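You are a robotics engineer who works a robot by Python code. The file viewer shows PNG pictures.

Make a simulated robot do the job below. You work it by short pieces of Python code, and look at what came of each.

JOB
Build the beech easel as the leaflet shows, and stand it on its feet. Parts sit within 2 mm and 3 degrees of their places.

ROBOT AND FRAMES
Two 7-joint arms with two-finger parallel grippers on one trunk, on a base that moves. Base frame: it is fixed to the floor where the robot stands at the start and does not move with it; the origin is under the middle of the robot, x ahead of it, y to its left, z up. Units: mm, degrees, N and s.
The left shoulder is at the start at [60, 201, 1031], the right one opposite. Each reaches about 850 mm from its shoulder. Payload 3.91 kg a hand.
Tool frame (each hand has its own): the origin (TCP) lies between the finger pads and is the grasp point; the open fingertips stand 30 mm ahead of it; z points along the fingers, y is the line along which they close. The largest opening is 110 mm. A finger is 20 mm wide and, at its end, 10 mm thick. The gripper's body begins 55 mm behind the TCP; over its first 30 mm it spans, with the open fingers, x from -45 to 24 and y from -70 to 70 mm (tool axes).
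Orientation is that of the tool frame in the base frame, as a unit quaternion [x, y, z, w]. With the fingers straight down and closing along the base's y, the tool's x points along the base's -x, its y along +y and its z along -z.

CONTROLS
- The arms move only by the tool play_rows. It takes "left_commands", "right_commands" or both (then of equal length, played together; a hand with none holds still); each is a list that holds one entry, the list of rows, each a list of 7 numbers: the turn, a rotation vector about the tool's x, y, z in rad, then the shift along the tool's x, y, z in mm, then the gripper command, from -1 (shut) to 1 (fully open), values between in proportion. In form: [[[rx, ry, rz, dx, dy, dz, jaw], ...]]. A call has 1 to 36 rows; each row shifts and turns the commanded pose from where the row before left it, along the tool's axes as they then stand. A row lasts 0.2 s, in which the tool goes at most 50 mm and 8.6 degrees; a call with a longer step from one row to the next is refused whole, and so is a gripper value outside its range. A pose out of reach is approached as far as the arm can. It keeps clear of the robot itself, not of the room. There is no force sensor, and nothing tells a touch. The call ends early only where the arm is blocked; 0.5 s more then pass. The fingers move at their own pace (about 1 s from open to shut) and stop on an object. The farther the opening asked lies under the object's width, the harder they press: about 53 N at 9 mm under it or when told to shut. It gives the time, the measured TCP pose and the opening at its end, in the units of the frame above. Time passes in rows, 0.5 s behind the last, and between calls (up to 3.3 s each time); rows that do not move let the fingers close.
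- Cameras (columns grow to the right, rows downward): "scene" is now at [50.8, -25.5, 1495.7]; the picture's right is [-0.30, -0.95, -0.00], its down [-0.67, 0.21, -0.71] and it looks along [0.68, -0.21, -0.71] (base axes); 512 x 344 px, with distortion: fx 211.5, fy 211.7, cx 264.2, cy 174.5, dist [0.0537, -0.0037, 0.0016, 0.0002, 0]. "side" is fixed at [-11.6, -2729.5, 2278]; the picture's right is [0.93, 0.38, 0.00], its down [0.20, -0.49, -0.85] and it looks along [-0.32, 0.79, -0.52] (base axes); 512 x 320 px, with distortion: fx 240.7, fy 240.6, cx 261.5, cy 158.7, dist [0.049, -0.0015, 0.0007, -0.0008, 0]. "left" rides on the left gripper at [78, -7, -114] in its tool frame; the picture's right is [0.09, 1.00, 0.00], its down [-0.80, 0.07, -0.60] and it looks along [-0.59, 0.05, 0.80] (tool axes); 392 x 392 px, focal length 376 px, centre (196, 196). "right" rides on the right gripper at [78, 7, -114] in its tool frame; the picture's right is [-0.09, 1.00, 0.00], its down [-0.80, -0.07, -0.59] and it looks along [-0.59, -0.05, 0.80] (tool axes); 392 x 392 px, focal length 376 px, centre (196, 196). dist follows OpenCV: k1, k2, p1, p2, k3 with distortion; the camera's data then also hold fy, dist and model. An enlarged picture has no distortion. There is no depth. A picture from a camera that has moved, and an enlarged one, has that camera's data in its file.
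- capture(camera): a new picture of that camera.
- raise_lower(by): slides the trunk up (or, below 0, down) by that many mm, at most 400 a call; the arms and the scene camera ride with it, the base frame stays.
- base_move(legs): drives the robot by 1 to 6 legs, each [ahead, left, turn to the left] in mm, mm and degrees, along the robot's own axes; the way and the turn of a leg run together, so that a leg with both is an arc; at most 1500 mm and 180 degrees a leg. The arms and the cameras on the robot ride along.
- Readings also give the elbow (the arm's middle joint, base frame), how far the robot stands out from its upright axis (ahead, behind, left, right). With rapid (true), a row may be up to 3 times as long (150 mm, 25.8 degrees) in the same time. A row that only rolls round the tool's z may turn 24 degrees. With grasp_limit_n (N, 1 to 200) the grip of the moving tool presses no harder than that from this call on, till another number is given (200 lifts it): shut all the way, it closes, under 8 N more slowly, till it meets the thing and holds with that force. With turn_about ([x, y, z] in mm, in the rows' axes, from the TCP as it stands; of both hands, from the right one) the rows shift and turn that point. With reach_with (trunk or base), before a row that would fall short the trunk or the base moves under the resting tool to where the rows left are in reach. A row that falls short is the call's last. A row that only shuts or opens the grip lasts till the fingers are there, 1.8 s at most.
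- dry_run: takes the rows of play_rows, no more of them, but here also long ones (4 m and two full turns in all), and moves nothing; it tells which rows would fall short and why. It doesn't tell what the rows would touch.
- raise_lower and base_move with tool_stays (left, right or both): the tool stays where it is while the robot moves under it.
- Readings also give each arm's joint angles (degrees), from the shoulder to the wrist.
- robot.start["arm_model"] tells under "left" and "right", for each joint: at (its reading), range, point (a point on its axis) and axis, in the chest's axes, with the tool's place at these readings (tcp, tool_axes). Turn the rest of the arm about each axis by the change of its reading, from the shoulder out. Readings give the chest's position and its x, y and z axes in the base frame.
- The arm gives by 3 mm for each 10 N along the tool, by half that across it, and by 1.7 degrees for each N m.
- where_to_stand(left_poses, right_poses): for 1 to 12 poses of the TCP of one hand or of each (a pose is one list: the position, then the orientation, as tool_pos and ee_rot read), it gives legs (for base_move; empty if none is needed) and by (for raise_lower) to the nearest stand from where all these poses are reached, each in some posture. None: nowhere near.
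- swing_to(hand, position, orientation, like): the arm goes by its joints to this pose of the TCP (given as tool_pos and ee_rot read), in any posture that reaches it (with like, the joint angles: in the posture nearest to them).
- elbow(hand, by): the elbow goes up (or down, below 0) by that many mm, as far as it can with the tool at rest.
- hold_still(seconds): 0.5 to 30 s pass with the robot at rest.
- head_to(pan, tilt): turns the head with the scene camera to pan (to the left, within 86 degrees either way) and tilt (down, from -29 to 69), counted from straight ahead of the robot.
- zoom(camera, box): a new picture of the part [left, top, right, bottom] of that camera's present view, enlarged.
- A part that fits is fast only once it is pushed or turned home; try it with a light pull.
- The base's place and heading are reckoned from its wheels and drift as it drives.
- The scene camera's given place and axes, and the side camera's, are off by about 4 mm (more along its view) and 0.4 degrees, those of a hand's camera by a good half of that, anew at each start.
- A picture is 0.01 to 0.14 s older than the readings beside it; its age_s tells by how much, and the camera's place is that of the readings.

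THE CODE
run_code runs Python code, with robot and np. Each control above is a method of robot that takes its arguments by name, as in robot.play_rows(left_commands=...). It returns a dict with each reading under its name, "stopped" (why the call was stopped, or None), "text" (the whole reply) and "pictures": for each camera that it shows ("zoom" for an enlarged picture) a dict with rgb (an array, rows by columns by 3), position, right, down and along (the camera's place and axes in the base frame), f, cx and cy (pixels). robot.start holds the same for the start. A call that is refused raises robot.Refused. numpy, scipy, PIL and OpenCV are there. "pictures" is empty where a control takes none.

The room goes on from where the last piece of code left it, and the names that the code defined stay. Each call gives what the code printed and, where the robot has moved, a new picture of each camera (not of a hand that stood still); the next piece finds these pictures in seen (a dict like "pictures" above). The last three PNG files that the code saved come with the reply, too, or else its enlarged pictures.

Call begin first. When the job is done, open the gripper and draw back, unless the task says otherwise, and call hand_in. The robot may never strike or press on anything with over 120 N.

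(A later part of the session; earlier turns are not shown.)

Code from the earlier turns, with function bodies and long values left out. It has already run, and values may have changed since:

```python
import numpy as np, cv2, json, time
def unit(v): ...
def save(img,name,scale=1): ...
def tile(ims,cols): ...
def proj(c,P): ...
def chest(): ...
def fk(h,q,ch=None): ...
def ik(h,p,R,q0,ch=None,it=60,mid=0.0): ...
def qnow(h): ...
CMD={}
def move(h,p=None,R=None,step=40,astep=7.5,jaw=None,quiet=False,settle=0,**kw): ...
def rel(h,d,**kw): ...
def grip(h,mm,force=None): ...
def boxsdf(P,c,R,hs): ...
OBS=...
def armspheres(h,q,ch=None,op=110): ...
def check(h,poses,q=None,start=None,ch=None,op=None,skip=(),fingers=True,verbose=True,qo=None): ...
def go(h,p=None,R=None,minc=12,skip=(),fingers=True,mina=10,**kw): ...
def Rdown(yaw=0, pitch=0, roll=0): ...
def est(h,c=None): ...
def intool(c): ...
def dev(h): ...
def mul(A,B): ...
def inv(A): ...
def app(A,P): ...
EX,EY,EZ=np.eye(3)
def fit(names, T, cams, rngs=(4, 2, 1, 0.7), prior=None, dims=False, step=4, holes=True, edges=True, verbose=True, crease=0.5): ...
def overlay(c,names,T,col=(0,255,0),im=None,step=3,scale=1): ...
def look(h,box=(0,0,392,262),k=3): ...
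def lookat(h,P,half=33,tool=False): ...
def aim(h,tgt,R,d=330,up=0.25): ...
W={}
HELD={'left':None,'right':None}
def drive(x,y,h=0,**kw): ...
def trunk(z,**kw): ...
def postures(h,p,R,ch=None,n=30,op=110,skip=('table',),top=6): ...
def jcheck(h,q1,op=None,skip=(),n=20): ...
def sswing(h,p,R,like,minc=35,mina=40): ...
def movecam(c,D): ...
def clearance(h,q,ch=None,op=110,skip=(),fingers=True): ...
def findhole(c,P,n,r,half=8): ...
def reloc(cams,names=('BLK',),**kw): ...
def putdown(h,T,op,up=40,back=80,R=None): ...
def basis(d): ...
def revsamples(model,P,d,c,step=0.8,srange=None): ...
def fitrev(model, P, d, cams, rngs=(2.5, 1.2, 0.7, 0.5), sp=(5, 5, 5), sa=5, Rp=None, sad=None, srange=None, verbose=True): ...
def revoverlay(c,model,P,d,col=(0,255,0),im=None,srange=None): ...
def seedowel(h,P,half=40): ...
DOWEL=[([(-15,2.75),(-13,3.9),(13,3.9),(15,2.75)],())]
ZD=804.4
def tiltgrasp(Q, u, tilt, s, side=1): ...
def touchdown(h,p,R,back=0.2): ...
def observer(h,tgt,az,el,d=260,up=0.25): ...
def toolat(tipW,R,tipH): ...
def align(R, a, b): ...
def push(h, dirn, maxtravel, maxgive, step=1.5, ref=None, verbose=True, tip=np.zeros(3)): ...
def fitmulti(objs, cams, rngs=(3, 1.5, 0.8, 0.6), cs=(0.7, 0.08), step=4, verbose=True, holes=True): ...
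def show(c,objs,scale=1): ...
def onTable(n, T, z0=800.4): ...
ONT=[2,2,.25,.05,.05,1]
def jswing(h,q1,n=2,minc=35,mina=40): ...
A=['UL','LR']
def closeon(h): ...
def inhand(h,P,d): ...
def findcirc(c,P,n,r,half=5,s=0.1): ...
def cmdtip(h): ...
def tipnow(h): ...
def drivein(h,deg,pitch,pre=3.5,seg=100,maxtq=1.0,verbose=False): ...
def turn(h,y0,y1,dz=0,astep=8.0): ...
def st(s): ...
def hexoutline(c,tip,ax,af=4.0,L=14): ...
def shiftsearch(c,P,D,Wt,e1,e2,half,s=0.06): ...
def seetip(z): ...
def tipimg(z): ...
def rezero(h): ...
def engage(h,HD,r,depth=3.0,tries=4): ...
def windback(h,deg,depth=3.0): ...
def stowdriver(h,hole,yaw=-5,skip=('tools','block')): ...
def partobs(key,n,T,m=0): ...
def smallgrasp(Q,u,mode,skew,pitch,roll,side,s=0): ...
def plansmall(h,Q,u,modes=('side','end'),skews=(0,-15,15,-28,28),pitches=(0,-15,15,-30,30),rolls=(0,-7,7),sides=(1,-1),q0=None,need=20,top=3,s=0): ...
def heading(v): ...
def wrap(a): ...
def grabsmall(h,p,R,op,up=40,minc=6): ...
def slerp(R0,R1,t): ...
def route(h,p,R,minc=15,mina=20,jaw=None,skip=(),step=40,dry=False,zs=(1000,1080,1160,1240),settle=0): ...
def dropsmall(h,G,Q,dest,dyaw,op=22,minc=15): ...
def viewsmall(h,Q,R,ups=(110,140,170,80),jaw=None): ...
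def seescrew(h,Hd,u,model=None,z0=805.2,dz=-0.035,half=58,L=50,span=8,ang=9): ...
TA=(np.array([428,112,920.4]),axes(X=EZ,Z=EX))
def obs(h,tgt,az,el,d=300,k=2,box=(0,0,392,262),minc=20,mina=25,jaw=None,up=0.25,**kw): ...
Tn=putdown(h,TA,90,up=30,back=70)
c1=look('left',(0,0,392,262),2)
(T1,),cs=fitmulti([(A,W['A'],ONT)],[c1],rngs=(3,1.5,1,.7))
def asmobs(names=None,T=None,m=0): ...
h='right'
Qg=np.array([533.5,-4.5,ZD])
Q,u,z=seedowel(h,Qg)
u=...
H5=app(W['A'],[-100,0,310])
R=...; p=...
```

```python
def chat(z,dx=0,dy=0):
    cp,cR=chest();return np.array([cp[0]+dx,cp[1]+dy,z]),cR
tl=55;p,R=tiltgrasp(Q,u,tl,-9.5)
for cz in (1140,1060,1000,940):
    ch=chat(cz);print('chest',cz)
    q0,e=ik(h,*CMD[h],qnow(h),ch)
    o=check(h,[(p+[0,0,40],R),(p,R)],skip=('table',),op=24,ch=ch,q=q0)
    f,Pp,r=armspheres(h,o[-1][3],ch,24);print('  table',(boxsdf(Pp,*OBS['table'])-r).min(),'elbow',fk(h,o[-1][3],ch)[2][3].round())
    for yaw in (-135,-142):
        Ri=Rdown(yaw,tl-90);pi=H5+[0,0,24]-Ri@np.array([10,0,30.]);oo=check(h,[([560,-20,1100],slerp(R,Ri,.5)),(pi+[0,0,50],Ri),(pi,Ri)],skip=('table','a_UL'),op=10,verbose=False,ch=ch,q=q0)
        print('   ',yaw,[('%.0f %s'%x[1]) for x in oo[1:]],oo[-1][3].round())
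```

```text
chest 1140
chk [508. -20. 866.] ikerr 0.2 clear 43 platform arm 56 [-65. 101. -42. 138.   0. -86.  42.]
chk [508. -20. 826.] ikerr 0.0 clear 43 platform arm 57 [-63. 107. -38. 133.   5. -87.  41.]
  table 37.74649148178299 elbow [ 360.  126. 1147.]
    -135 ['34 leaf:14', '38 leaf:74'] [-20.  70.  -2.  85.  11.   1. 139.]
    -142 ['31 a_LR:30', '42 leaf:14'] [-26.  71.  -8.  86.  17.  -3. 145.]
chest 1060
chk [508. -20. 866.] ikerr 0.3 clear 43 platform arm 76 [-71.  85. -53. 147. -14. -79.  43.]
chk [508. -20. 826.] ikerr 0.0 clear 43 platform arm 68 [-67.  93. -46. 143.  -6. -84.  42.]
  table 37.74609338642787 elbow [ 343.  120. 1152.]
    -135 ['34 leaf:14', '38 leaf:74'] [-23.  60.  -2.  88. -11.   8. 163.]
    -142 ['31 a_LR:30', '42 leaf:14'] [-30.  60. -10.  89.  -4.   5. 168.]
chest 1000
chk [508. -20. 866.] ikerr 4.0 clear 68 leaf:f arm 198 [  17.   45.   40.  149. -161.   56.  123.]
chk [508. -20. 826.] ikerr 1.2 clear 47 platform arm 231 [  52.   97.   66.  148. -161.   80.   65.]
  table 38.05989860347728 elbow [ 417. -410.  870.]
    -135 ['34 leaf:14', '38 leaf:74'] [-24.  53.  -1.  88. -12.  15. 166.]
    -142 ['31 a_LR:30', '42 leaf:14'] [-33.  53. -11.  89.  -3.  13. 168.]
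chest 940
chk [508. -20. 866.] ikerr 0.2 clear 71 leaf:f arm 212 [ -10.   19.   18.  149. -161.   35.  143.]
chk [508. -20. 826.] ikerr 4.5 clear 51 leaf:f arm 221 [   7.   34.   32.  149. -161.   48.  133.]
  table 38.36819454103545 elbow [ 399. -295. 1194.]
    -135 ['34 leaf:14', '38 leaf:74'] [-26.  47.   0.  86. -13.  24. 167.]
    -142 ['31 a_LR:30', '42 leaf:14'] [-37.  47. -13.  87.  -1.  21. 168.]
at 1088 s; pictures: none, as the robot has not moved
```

```python
for cz,dx,dy in ((1140,-90,0),(1060,-90,0),(1060,-120,0),(1000,-120,0),(1060,-90,-60)):
    ch=chat(cz,dx,dy);print('chest',cz,dx,dy)
    q0,e=ik(h,*CMD[h],qnow(h),ch)
    o=check(h,[(p+[0,0,40],R),(p,R)],skip=('table',),op=24,ch=ch,q=q0)
    print('  elbow',fk(h,o[-1][3],ch)[2][3].round())
    for yaw in (-138,):
        Ri=Rdown(yaw,tl-90);pi=H5+[0,0,24]-Ri@np.array([10,0,30.]);oo=check(h,[([560,-20,1100],slerp(R,Ri,.5)),(pi+[0,0,50],Ri),(pi,Ri)],skip=('table','a_UL'),op=10,verbose=False,ch=ch,q=q0)
        print('   ',yaw,[('%.0f %s'%x[1]) for x in oo[1:]],oo[-1][3].round(),oo[-1][0])
```

```text
chest 1140 -90 0
chk [508. -20. 866.] ikerr 0.3 clear 71 leaf:f arm 140 [-50.  87. -46. 125. -15. -72.  32.]
chk [508. -20. 826.] ikerr 0.0 clear 53 leaf:f arm 129 [-47.  94. -43. 121. -11. -74.  30.]
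  elbow [ 352.   61. 1204.]
    -138 ['34 a_LR:30', '40 leaf:14'] [-21.  79. -11.  61.  23.  16. 134.] 0.005316944839904864
chest 1060 -90 0
chk [508. -20. 866.] ikerr 0.1 clear 71 leaf:f arm 190 [-55.  71. -51. 132. -25. -64.  34.]
chk [508. -20. 826.] ikerr 0.0 clear 53 leaf:f arm 172 [-52.  79. -48. 129. -20. -69.  32.]
  elbow [ 326.   44. 1211.]
    -138 ['34 a_LR:30', '40 leaf:14'] [-23.  69.  -9.  65.   9.  21. 147.] 0.0043045128319218005
chest 1060 -120 0
chk [508. -20. 866.] ikerr 0.2 clear 71 leaf:f arm 220 [-50.  67. -48. 126. -28. -58.  31.]
chk [508. -20. 826.] ikerr 0.0 clear 53 leaf:f arm 202 [-47.  75. -45. 124. -23. -63.  29.]
  elbow [ 315.   15. 1224.]
    -138 ['34 a_LR:30', '40 leaf:14'] [-23.  74. -11.  55.  13.  27. 145.] 0.005418823073691072
chest 1000 -120 0
chk [508. -20. 866.] ikerr 0.1 clear 71 leaf:f arm 227 [-54.  54. -51. 128. -35. -48.  32.]
chk [508. -20. 826.] ikerr 0.0 clear 53 leaf:f arm 232 [-50.  62. -48. 127. -30. -55.  30.]
  elbow [ 281.  -15. 1228.]
    -138 ['34 a_LR:30', '40 leaf:14'] [-24.  68.  -9.  55.   6.  32. 151.] 0.0052686229233585595
chest 1060 -90 -60
chk [508. -20. 866.] ikerr 0.2 clear 71 leaf:f arm 89 [-71.  80. -55. 128. -19. -58.  49.]
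chk [508. -20. 826.] ikerr 0.0 clear 53 leaf:f arm 77 [-68.  88. -51. 125. -13. -62.  47.]
  elbow [ 247.   52. 1181.]
    -138 ['34 a_LR:30', '40 leaf:14'] [-30.  75. -12.  57.   9.  24. 155.] 0.005188133553424955
at 1088 s; pictures: none, as the robot has not moved
```

```python
go('left',[500,330,1150],Rdown(-30,0),quiet=True)
go('right',CMD['right'][0]+[0,-20,60],quiet=True)
drive(58,23,0); trunk(1060)
qs=postures(h,p,R,op=24,top=8);print(qnow(h))
```

```text
base [59.48 22.75 -0.16] None [396.0, 287.0, 376.0, 313.0]
chest [64.9, 6.1, 1060.7] None
[  1.  59.   7. 129.  -9. -53. -33.] margin 23 clear 53 leaf:f elbow [ 409. -243. 1223.]
[ 27.  68.  33. 129.   2. -51. -67.] margin 23 clear 53 leaf:f elbow [ 397. -356. 1133.]
[  1.  59.   7. 129.  -9. -53. -33.] margin 23 clear 53 leaf:f elbow [ 409. -245. 1222.]
[-46.  73. -41. 129. -19. -66.  23.] margin 23 clear 53 leaf:f elbow [ 345.    5. 1232.]
[ 31.  71.  38. 129.   5. -51. -74.] margin 23 clear 53 leaf:f elbow [ 391. -373. 1110.]
[-29.  63. -24. 129. -17. -59.   1.] margin 23 clear 53 leaf:f elbow [ 383.  -95. 1254.]
[ 10.  61.  16. 129.  -5. -52. -44.] margin 23 clear 53 leaf:f elbow [ 409. -285. 1198.]
[  7.  60.  13. 129.  -7. -52. -40.] margin 23 clear 53 leaf:f elbow [ 409. -270. 1208.]
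[-30.5  24.8   0.7 127.5 -36.4  33.3  40.9]
at 1093 s; pictures: scene, right, left, side
```

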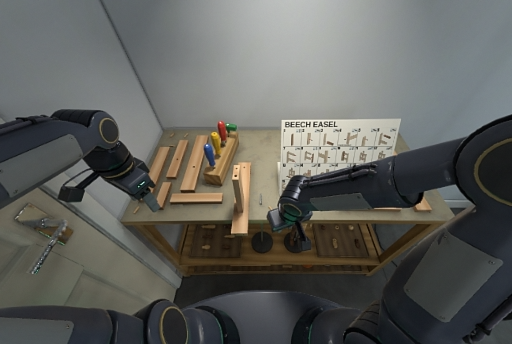

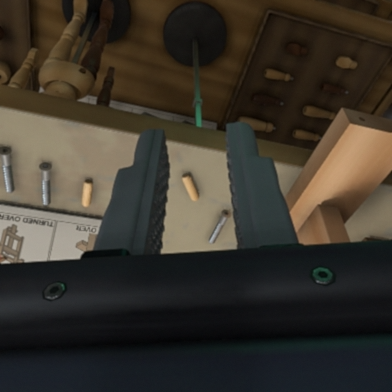

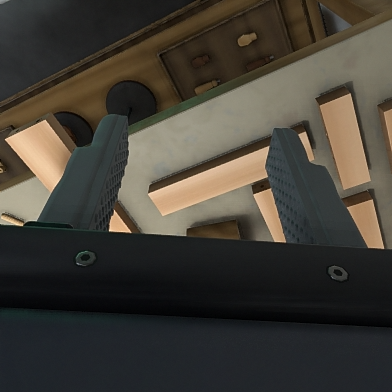

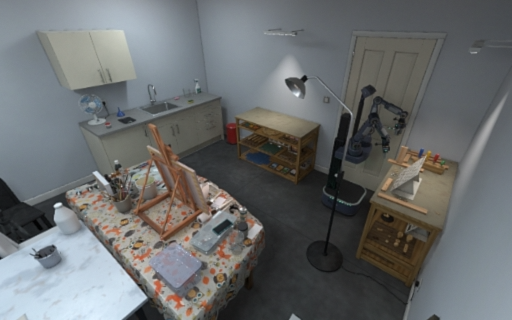

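```python
W['UL']=W['LR']=W['A']
c=obs('left',[640,130,830],-70,55,400)
D=reloc([c],('UL','BLK'),span=8,ang=1,st=1.5);c=movecam(c,D);save(show(c,[(A,W['A']),('BLK',W['BLK']),('TR',W['TR'])]),'a.png')
R=Rdown(30,0);pv=aim(h,Q,R,290,0.3)
qs=postures(h,pv,R,op=24,top=8)
```

```text
search 0.0 [-2.  1.  0.]
fit ['UL'] d [ 1.85  0.49  0.58 -0.    0.    0.08] sd [0.24 0.25 0.43 0.05 0.05 0.04] n 240 med 0.14 inl 0.68 
reloc: turn -0.08 shift at landmark [ 0.15 -1.49  0.  ] base [59.6  22.08 -0.24]
[-47.  43. -29.  94.   1.  55.  -8.] margin 58 clear 55 a_LR:12 elbow [ 277. -107. 1352.]
[-22.  39.   6.  94. -26.  59.  13.] margin 56 clear 55 a_LR:12 elbow [ 318. -194. 1334.]
[-22.  39.   6.  94. -26.  59.  13.] margin 56 clear 55 a_LR:12 elbow [ 318. -194. 1334.]
[  6.  50.  50.  94. -55.  75.  33.] margin 40 clear 55 a_LR:12 elbow [ 377. -281. 1254.]
[-37.  40. -15.  94. -10.  55.   1.] margin 58 clear 55 a_LR:12 elbow [ 293. -145. 1349.]
[-32.  39.  -8.  94. -16.  56.   5.] margin 58 clear 55 a_LR:12 elbow [ 301. -162. 1345.]
[ -0.  46.  39.  94. -47.  69.  28.] margin 46 clear 55 a_LR:12 elbow [ 360. -261. 1284.]
[-14.  41.  18.  94. -34.  62.  19.] margin 53 clear 55 a_LR:12 elbow [ 333. -220. 1320.]
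at 1095 s; pictures: scene, left, side, a.png
```

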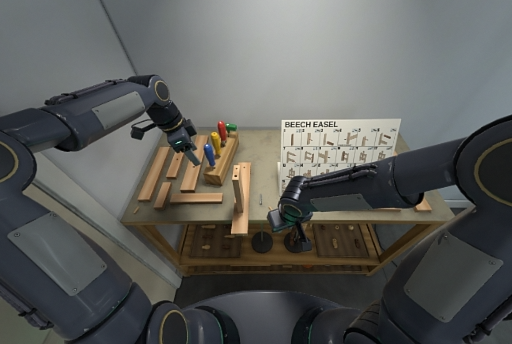

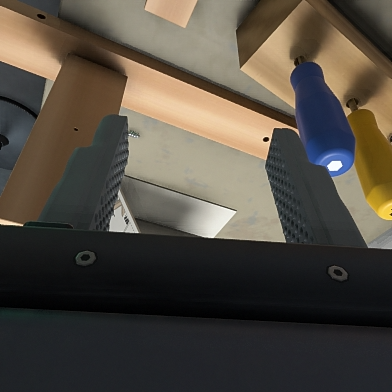

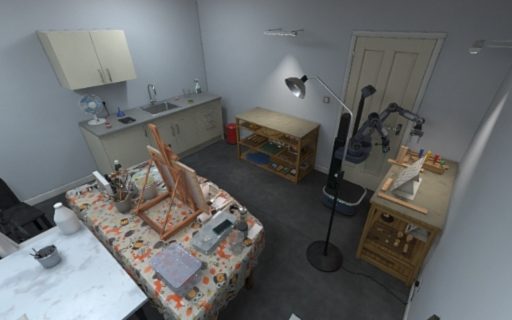

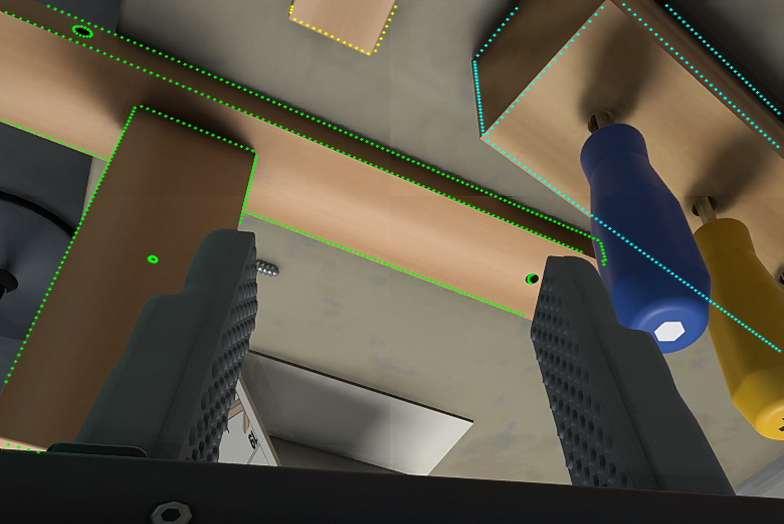

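```python
src='''
def pickdowel(h,Qg,uh,tl=45,side=1,s=-9.5,view=True,minc=12,yawv=None):
    Qg=np.array([Qg[0],Qg[1],ZD]);uh=unit([uh[0],uh[1],0])
    if view:
        R=Rdown((heading(uh) if side==1 else heading(-uh)) if yawv is None else yawv,0);route(h,aim(h,Qg,R,280,0.3),R,jaw=24,settle=2)
    rezero(h);Q,u,z=seedowel(h,Qg);u=u*np.sign(u@uh);im=revoverlay(z,DOWEL,Q,u);print('dowel',Q,heading(u))
    p,R=tiltgrasp(Q,u,tl,s,side)
    route(h,p+[0,0,45],R,minc=minc,jaw=24,settle=1);print(rezero(h),qnow(h))
    touchdown(h,p,R);w=closeon(h);ce,dh=inhand(h,Q,u)
    rel(h,[0,0,10],step=5,quiet=True);rel(h,[0,0,50],step=20,quiet=True)
    z2=lookat(h,ce,50,tool=True);im2=revoverlay(intool(z2),DOWEL,ce,dh)
    print('opening',w,'centre',ce,'dir',dh);save(tile([im,im2],2),'a.png')
    return ce+15*dh,dh
'''
open('/workdir/lib39.py','w').write(src+'''
def obs(h,tgt,az,el,d=300,k=2,box=(0,0,392,262),minc=20,mina=25,jaw=None,up=0.25,**kw):
    p,R=observer(h,tgt,az,el,d,up);route(h,p,R,minc=minc,mina=mina,settle=2,jaw=jaw,**kw);rezero(h);return look(h,box,k)
def asmobs(names=None,T=None,m=0):
    for k in [k for k in OBS if k.startswith('a_')]: del OBS[k]
    for n in (names or []): partobs('a_'+n,n,T,m)
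def chat(z,dx=0,dy=0):
    cp,cR=chest();return np.array([cp[0]+dx,cp[1]+dy,z]),cR
''');exec(src)
sswing(h,pv+[0,-10,30],R,[-8,43,25,94,-39,64,22],minc=30)
move(h,pv,R,quiet=True,settle=2)
tipH,dh=pickdowel(h,Q,u,tl=55,view=False)
```

```text
sswing [ -8.  39.  27.  93. -37.  68.  20.] e 0.0 (67.79342874132875, 'a_LR:12') arm 173 zmin 938
swing right err [ 0.06 -0.69  1.92] [ 0.18 -0.11  0.1 ] J [ -8.   38.   27.   93.6 -36.3  67.7  19.9] elbow [ 327.34 -245.17 1321.  ]
fitrev d [-0.01 -0.15 -0.08 -0.01  0.35] sd [0.09 0.05 0.27 0.1  0.18] n 120 med 0.05 inl 0.99
dowel [531.58  -6.18 804.32] 32.46774534495844
[-0.67 -1.46 -0.61] [  33.7   66.1   47.4  132.2 -163.2   51.3   97.8]
touch: travel 4 give 1.78 z-plan -0.44
xy err [ 0.42  1.55 -0.8 ]
right opening 6.5
right opening 6.5
opening 6.4 centre [ 1.64  0.   34.  ] dir [-0.57  0.    0.82]
at 1114 s; pictures: scene, right, side, a.png
```

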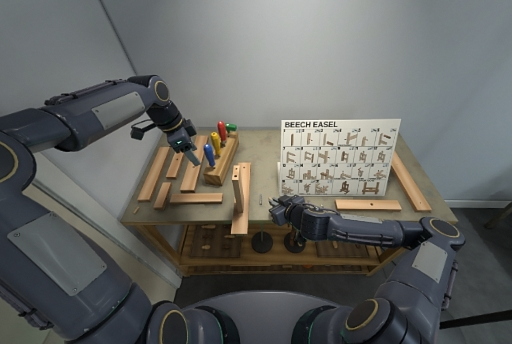

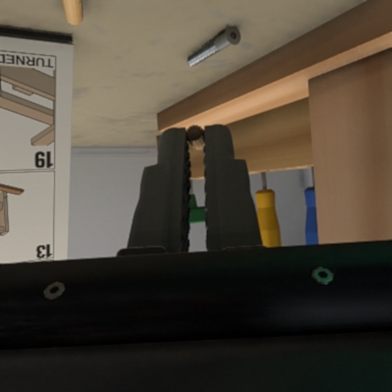

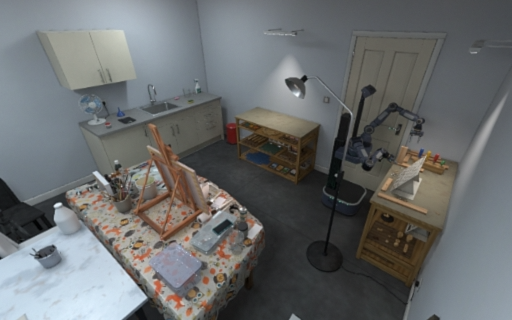

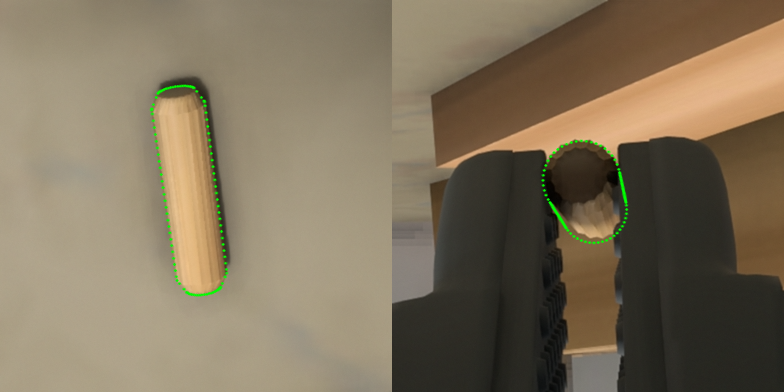

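```python
go(h,CMD[h][0]+[-10,-50,190],quiet=True)
H5=app(W['A'],[-100,0,310]);Ri=align(Rdown(-138,-35),dh,-EZ);pi=toolat(H5+[0,0,12],Ri,tipH)[0]
qs=postures(h,pi,Ri,op=8,skip=('table','a_UL'),top=10,n=40);print(qnow(h))
```

```text
[  6.  83.  59.  63.  91. -48.  15.] margin 35 clear 45 leaf:14 elbow [ 452. -230. 1084.]
[ -4.  73.  32.  63. 119. -33.  10.] margin 45 clear 45 leaf:14 elbow [ 441. -195. 1159.]
[-33.  71. -26.  63.  40.  27. 130.] margin 42 clear 45 leaf:14 elbow [ 389.  -57. 1218.]
[  2.  77.  46.  63. 103. -41.  14.] margin 41 clear 45 leaf:14 elbow [ 448. -217. 1123.]
[  2.  77.  46.  63. 103. -41.  14.] margin 41 clear 45 leaf:14 elbow [ 448. -217. 1123.]
[ -4.  73.  33.  63. 118. -34.  10.] margin 45 clear 45 leaf:14 elbow [ 441. -197. 1156.]
[-42.  78. -49.  63.  71.  38. 116.] margin 40 clear 45 leaf:14 elbow [ 365.    5. 1196.]
[ -7.  71.  26.  63. 127. -30.   6.] margin 37 clear 45 leaf:14 elbow [ 437. -183. 1172.]
[ -6.  71.  27.  63. 125. -31.   7.] margin 39 clear 45 leaf:14 elbow [ 437. -186. 1170.]
[ -37.   74.  -37.   63. -124.  -31.  -58.] margin 40 clear 45 leaf:14 elbow [ 378.  -28. 1211.]
[  52.1   63.3  106.3  130.2 -104.    66.8   51.4]
at 1115 s; pictures: scene, right, side
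```

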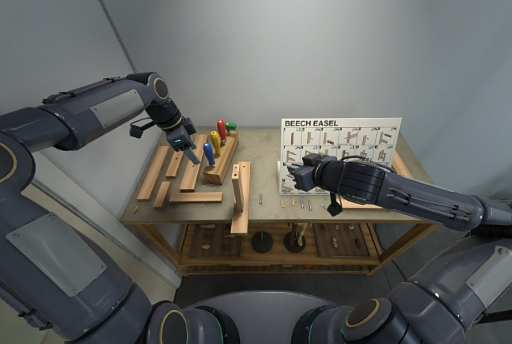

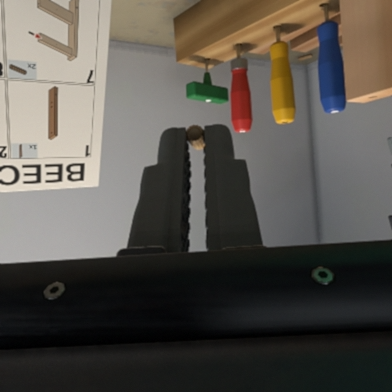

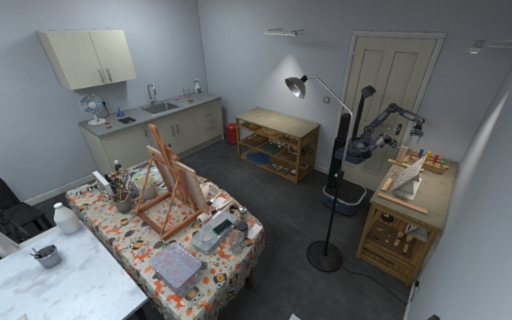

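```python
go(h,[470,-70,1170],quiet=True)
pp=pi+[-30,10,290]
for like in ([-4,73,32,63,119,-33,10],[-25,70,-10,63,20,24,140]):
    qi,e=ik(h,pi,Ri,like);o=check(h,[(pi+[0,0,60],Ri),(pp,Ri)],q=qi,start=(pi,Ri),op=8,skip=('a_UL',))
    print(jcheck(h,o[-1][3]))
```

```text
chk [723.  97. 934.] ikerr 0.0 clear 42 leaf:14 arm 130 [ -5.  67.  35.  63. 122. -40.   8.]
chk [ 693.  107. 1164.] ikerr 0.0 clear 49 leaf:14 arm 96 [-15.  54.  44.  46. 131. -68.   2.]
((144.56126639629565, 'leaf:51'), 71.21057446375406, np.float64(1164.290510882039))
chk [723.  97. 934.] ikerr 0.0 clear 42 leaf:14 arm 130 [-30.  64. -17.  63.  18.  30. 145.]
chk [ 693.  107. 1164.] ikerr 0.0 clear 49 leaf:14 arm 96 [-41.  51. -25.  46.  13.  61. 158.]
((23.773385474839078, 'a_LR:f'), 71.21199988102289, np.float64(981.1956021883228))
at 1116 s; pictures: scene, right, side
```

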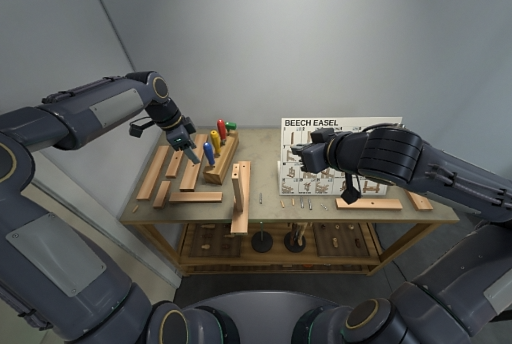

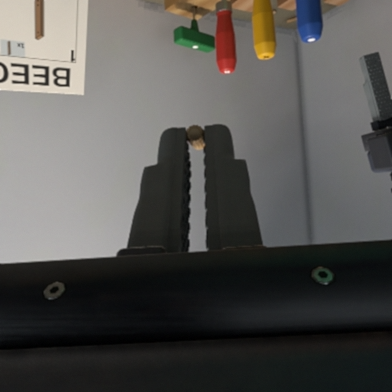

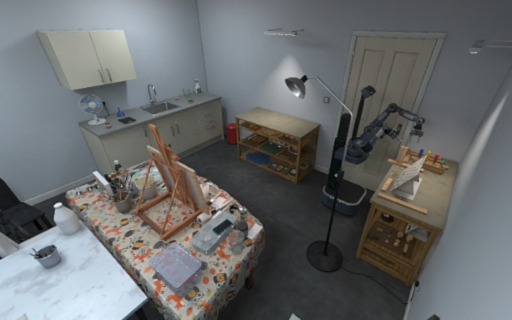

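```python
qi,e=ik(h,pi,Ri,[-4,73,32,63,119,-33,10]);o=check(h,[(pp,Ri)],q=qi,start=(pi,Ri),op=8,skip=('a_UL',))
jswing(h,o[-1][3],n=3)
bk=-unit([Ri[0,2],Ri[1,2],0]);sdw=np.cross(EZ,bk)
go(h,pi+[0,0,100],Ri,quiet=True,step=30);print(qnow(h),clearance(h,qnow(h),None,8),rezero(h))
go(h,pi+bk*14+[0,0,4],Ri,quiet=True,step=20,settle=2,minc=8);print(qnow(h),clearance(h,qnow(h),None,8,('a_UL',)),rezero(h))
z=lookat(h,H5,45);hc,rr,q=findhole(z,H5,EZ,4.0);print(hc-H5,rr,q)
save(z['rgb'],'a.png',2)
```

```text
chk [ 693.  107. 1164.] ikerr 0.0 clear 43 leaf:14 arm 95 [-15.  54.  44.  46. 131. -68.   2.]
jswing (144.46953882259973, 'leaf:51') arm 71 zmin 1164
swing right err [-0.23  0.26  0.35] [ 0.19  0.17 -0.18] J [ 28.7  53.   94.6  97.8 -12.   26.   30.9] elbow [ 357.7  -372.24 1205.4 ]
swing right err [-0.5   0.78 -0.05] [-0.13 -0.21  0.07] J [  3.4  48.7  59.3  72.1  55.7 -15.3  28. ] elbow [ 372.38 -273.77 1261.6 ]
swing right err [1.66 1.62 0.35] [-0.12  0.35 -0.  ] J [-14.8  54.8  45.7  46.5 128.8 -68.6   2.3] elbow [ 387.07 -183.62 1266.9 ]
[ -4.5  64.2  38.8  63.4 121.5 -43.2   7.9] (49.55618454875578, 'leaf:14') [-0.34 -1.51  0.63]
[ -1.9  70.1  33.1  68.4 115.  -32.1  13.4] (33.82104749818569, 'leaf:14') [ 2.41 -0.73  0.85]
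[ 0.33 -1.15  0.  ] 2.9719951724894766 0.4583333333333333
at 1128 s; pictures: scene, right, side, a.png
```

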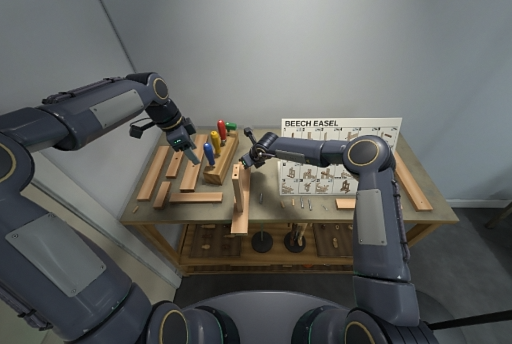

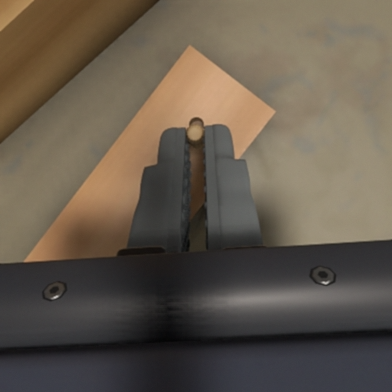

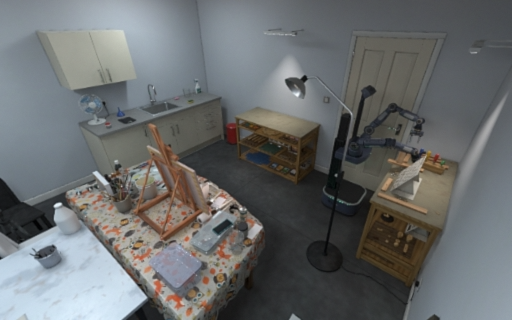

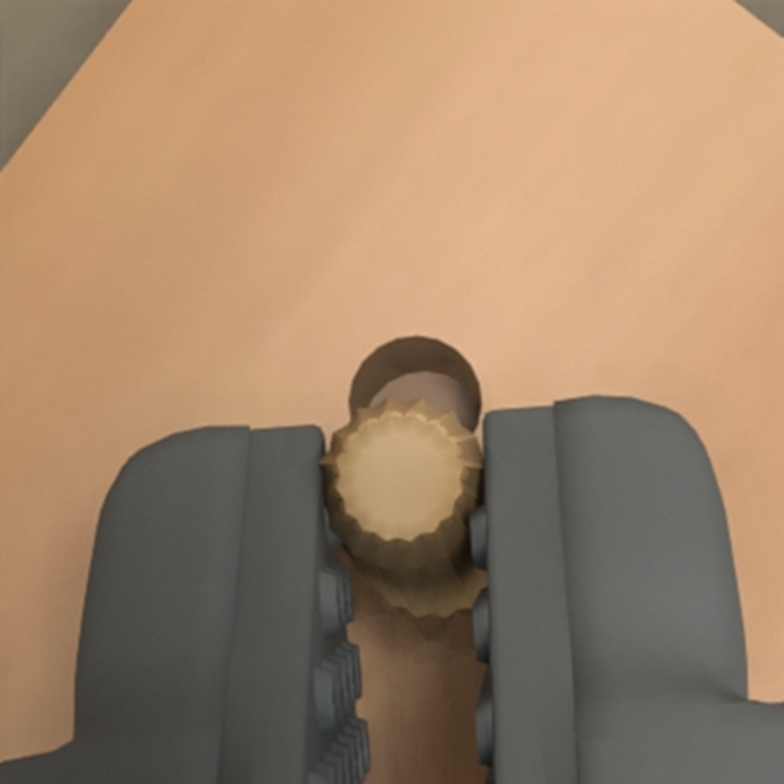

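```python
rel(h,bk*9,quiet=True,settle=2)
z=lookat(h,H5,40);hc,rr,q=findcirc(z,H5,EZ,4.0,half=5);print(hc-H5,rr,q)
def ringim(z,c,n,r,im=None,col=(0,255,0)):
    im=z['rgb'].copy() if im is None else im;F=basis(n);t=np.linspace(0,2*np.pi,30,endpoint=False)
    for u_ in proj(z,c+r*(np.outer(np.cos(t),F[:,0])+np.outer(np.sin(t),F[:,1])))-.5: cv2.circle(im,tuple((u_*16).astype(int).tolist()),12,col,-1,cv2.LINE_AA,4)
    return im
im1=ringim(z,hc,EZ,4.0)
e=hc-app(z['tool'],tipH);print('hole-tip',e)
rel(h,e+[0,0,4],step=8,quiet=True,settle=2);print(app(est(h),tipH)-hc,dev(h))
p,R=observer('left',H5+[0,0,8],-45,42,330);print(p);check('left',[(p,R)])
save(im1,'a.png')
```

```text
[ 0.33 -1.4   0.  ] 3.891770704360077 1.0
hole-tip [ 15.85  14.45 -16.43]
[0.77 1.6  2.88] (array([ 0.11,  1.65, -1.51]), array([ 0.11, -0.42,  0.  ]))
[648.95 197.16 979.04]
chk [649. 197. 979.] ikerr 0.0 clear -14 tools:f arm 45 [ 13.  37.  20.  86. -21.  42. -33.]
at 1130 s; pictures: scene, right, side, a.png
```

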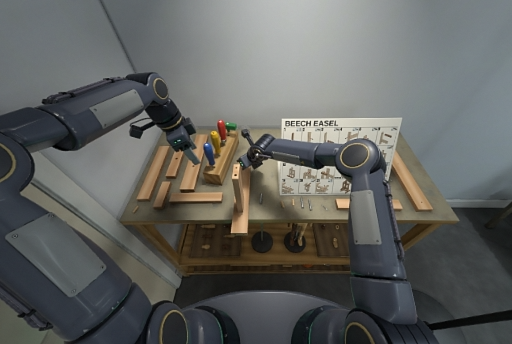

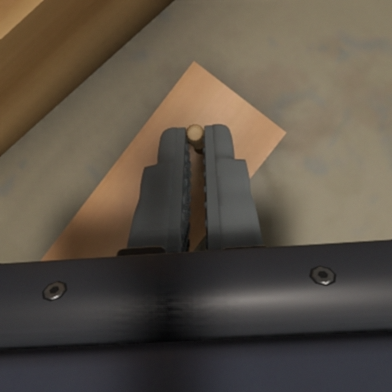

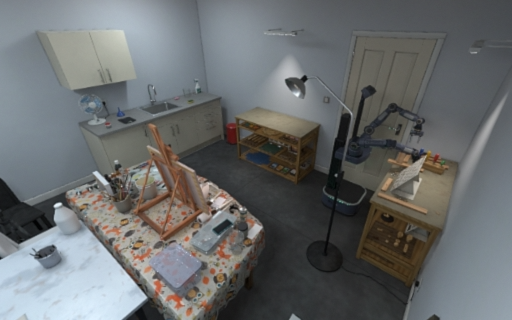

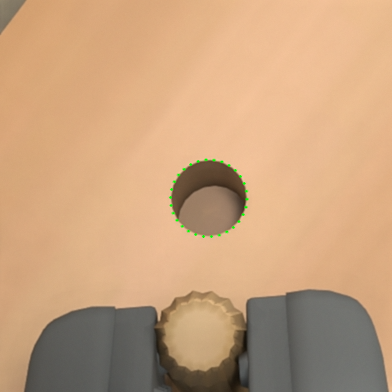

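```python
def edgehole(h,names,T,PE,box=(60,30,330,240),k=3,prior=[3,3,.3,.05,.05,1]):
    c=look(h,box,k);Tn=fit(names,T,[c],rngs=(3,1.5,.7,.5),prior=prior,holes=False,step=2,crease=0.3);return app(Tn,PE),Tn,c
for i in range(3):
    hh,Tn,c=edgehole(h,['UL'],W['A'],[-100,0,310]);e=hh-app(c['tool'],tipH);print(e, hh-hc)
    if np.linalg.norm(e[:2])<0.4:break
    rel(h,[e[0]*.9,e[1]*.9,0],quiet=True,settle=2)
save(overlay(c,['UL'],Tn),'a.png')
```

```text
fit ['UL'] d [ 0.33 -1.4   0.17  0.   -0.01 -0.04] sd [0.07 0.14 0.22 0.05 0.05 0.06] n 93 med 0.01 inl 1.00 
[-0.15 -1.57 -2.99] [ 0.   -0.09  0.19]
fit ['UL'] d [ 0.69 -1.34  0.33  0.   -0.02 -0.03] sd [0.08 0.15 0.27 0.05 0.05 0.06] n 92 med 0.02 inl 1.00 
[-0.21  0.38 -3.76] [ 0.35 -0.02  0.39]
fit ['UL'] d [ 0.47 -1.91  0.25  0.   -0.02 -0.04] sd [0.07 0.15 0.22 0.05 0.05 0.06] n 92 med 0.01 inl 1.00 
[-0.41 -0.25 -3.42] [ 0.14 -0.61  0.3 ]
at 1132 s; pictures: scene, side, a.png
```

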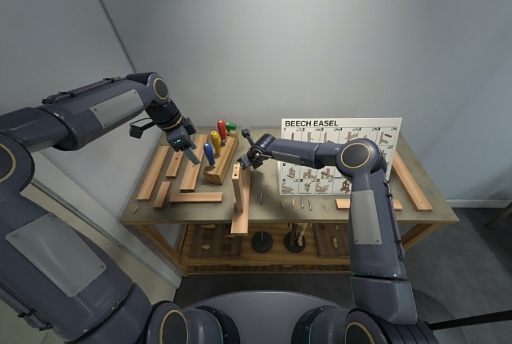

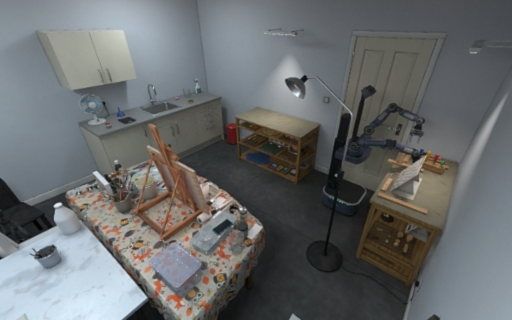

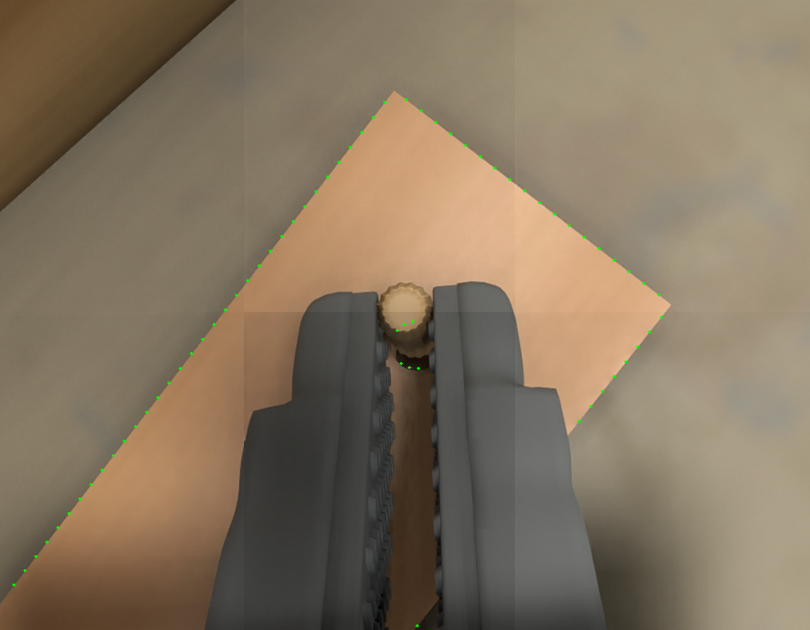

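```python
rel(h,[-0.2,-0.1,0],quiet=True)
a,g=push(h,[0,0,-1],3.4+8,8,step=1.5,tip=tipH);print(a,g,app(est(h),tipH)-hc)
z=lookat(h,H5,45);save(z['rgb'],'a.png')
```

```text
cmd/went/give/side/ang: 1.5 2.4 -0.9 1.9 0.4 | 3.0 2.8 0.2 0.9 0.5 | 4.5 4.1 0.4 0.9 0.5 | 6.0 5.1 0.9 1.6 0.5 | 7.5 4.7 2.8 1.1 0.6 | 9.0 6.3 2.7 1.2 0.7 | 10.5 6.8 3.7 1.5 0.7 | 12.0 6.7 5.3 1.4 0.8 | 13.5 8.2 5.3 3.3 0.9 | 15.0 9.2 5.8 2.5 0.9 | 16.5 9.6 6.9 2.8 1.0 | 18.0 11.1 6.9 1.9 1.2 | 19.5 11.3 8.2 1.9 1.2
11.310385701580458 8.189614298419542 [-0.36 -0.66 -7.81]
at 1140 s; pictures: scene, right, side, a.png
```

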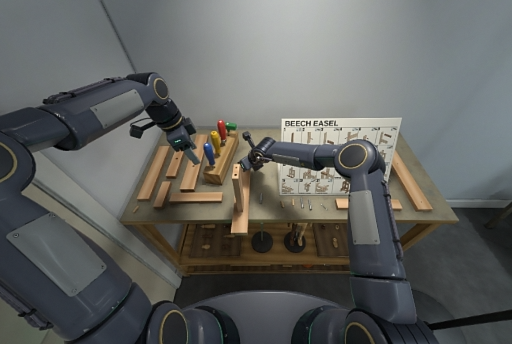

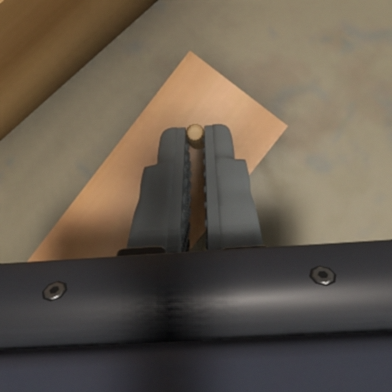

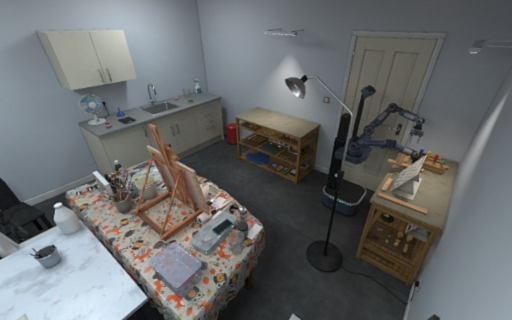

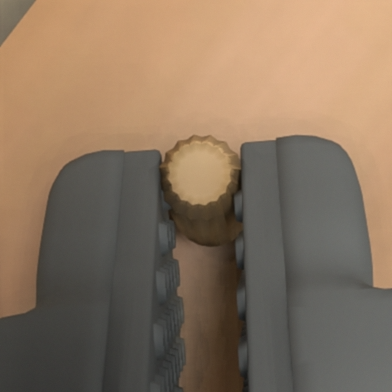

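```python
def relax(h):
    p,R=est(h);move(h,p,slerp(CMD[h][1],R,0.7),quiet=True,settle=1)
relax(h);grip(h,16);rel(h,[0,0,4.5],quiet=True,settle=1);closeon(h);print(dev(h))
a,g=push(h,[0,0,-1],7,14,step=2,tip=tipH);print(a,g,app(est(h),tipH)-hc)
z=lookat(h,H5,45);save(z['rgb'],'a.png')
```

```text
right opening 15.9
right opening 6.1
right opening 6.1
(array([-1.65,  1.38, -1.1 ]), array([-0.07, -0.32, -0.03]))
cmd/went/give/side/ang: 2.0 -0.3 2.3 0.6 0.6 | 4.0 -0.6 4.6 0.7 0.8 | 6.0 -0.7 6.7 0.7 1.0 | 8.0 0.0 8.0 1.3 1.1 | 10.0 0.1 9.9 1.5 1.3 | 12.0 0.5 11.5 1.4 1.5 | 14.0 1.7 12.3 1.8 1.6 | 16.0 2.5 13.5 1.4 1.8 | 18.0 3.9 14.1 1.9 1.9
3.8608213514230556 14.139178648576944 [-0.19 -0.13 -8.34]
at 1150 s; pictures: scene, side, a.png
```

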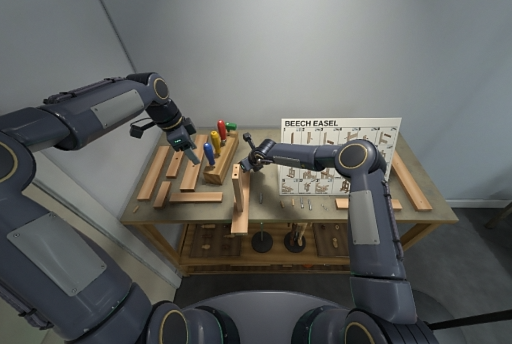

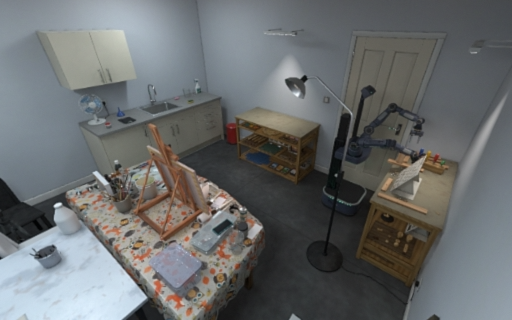

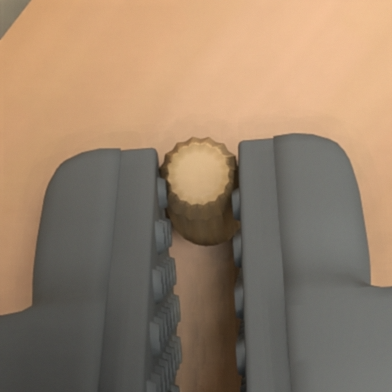

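```python
relax(h);grip(h,30);rel(h,[0,0,30],quiet=True,step=15)
go(h,pi+[-10,10,150],quiet=True);print(rezero(h))
def pegheight(c,T,PE,nE,ht=17):
    P=app(T,PE);n=T[1]@np.array(nE,float);best=(-1,)
    for t in np.arange(8,27,0.5):
        Q,D,F=revsamples(DOWEL,P+n*(t-15),n,c,0.6,(9,16))
        if len(Q)<5: continue
        b=basis(np.array(c['along']));sh,sc=shiftsearch(c,P+n*(t-15)+Q@F.T,D@F.T,np.ones(len(Q)),b[:,0],b[:,1],0.6,0.15)
        if sc>best[0]:best=(sc,t)
    t=best[1];Pc,d=fitrev(DOWEL,P+n*(t-15),n,[c],rngs=(1,.6,.4),sp=(.25,.25,2),sa=1,Rp=basis(n),srange=(15-t+1.5,16),verbose=False)
    return (Pc-P)@n+15,np.degrees(np.arccos(d@n)),revoverlay(c,DOWEL,Pc,d,srange=(15-t+1.5,16))
c=obs('left',H5+[-10,0,0],-35,35,420,k=3)
Tn=fit(A,W['A'],[c],rngs=(3,1.5,.7),prior=ONT,holes=False)
z=lookat('left',H5+[0,0,8],33);Tz=fit(A,Tn,[z],rngs=(1.5,.7,.5),prior=[1,1,.3,.05,.05,.2],holes=False,step=2)
t,a,im=pegheight(z,Tz,[-100,0,310],[1,0,0]);print(t,a);save(im,'a.png',2);save(overlay(c,A,Tn),'b.png')
```

```text
right opening 30.2
[-3.25 -0.65 -1.35]
fit ['UL', 'LR'] d [ 0.16 -1.41  0.38 -0.   -0.04  0.46] sd [0.23 0.25 0.21 0.05 0.03 0.08] n 177 med 0.10 inl 0.60 
fit ['UL', 'LR'] d [-0.28 -0.05  0.15  0.   -0.01 -0.04] sd [0.44 0.39 0.27 0.05 0.05 0.14] n 101 med 0.04 inl 0.73 
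17.766025898240862 0.2028237466684068
at 1156 s; pictures: scene, right, left, side, a.png, b.png
```

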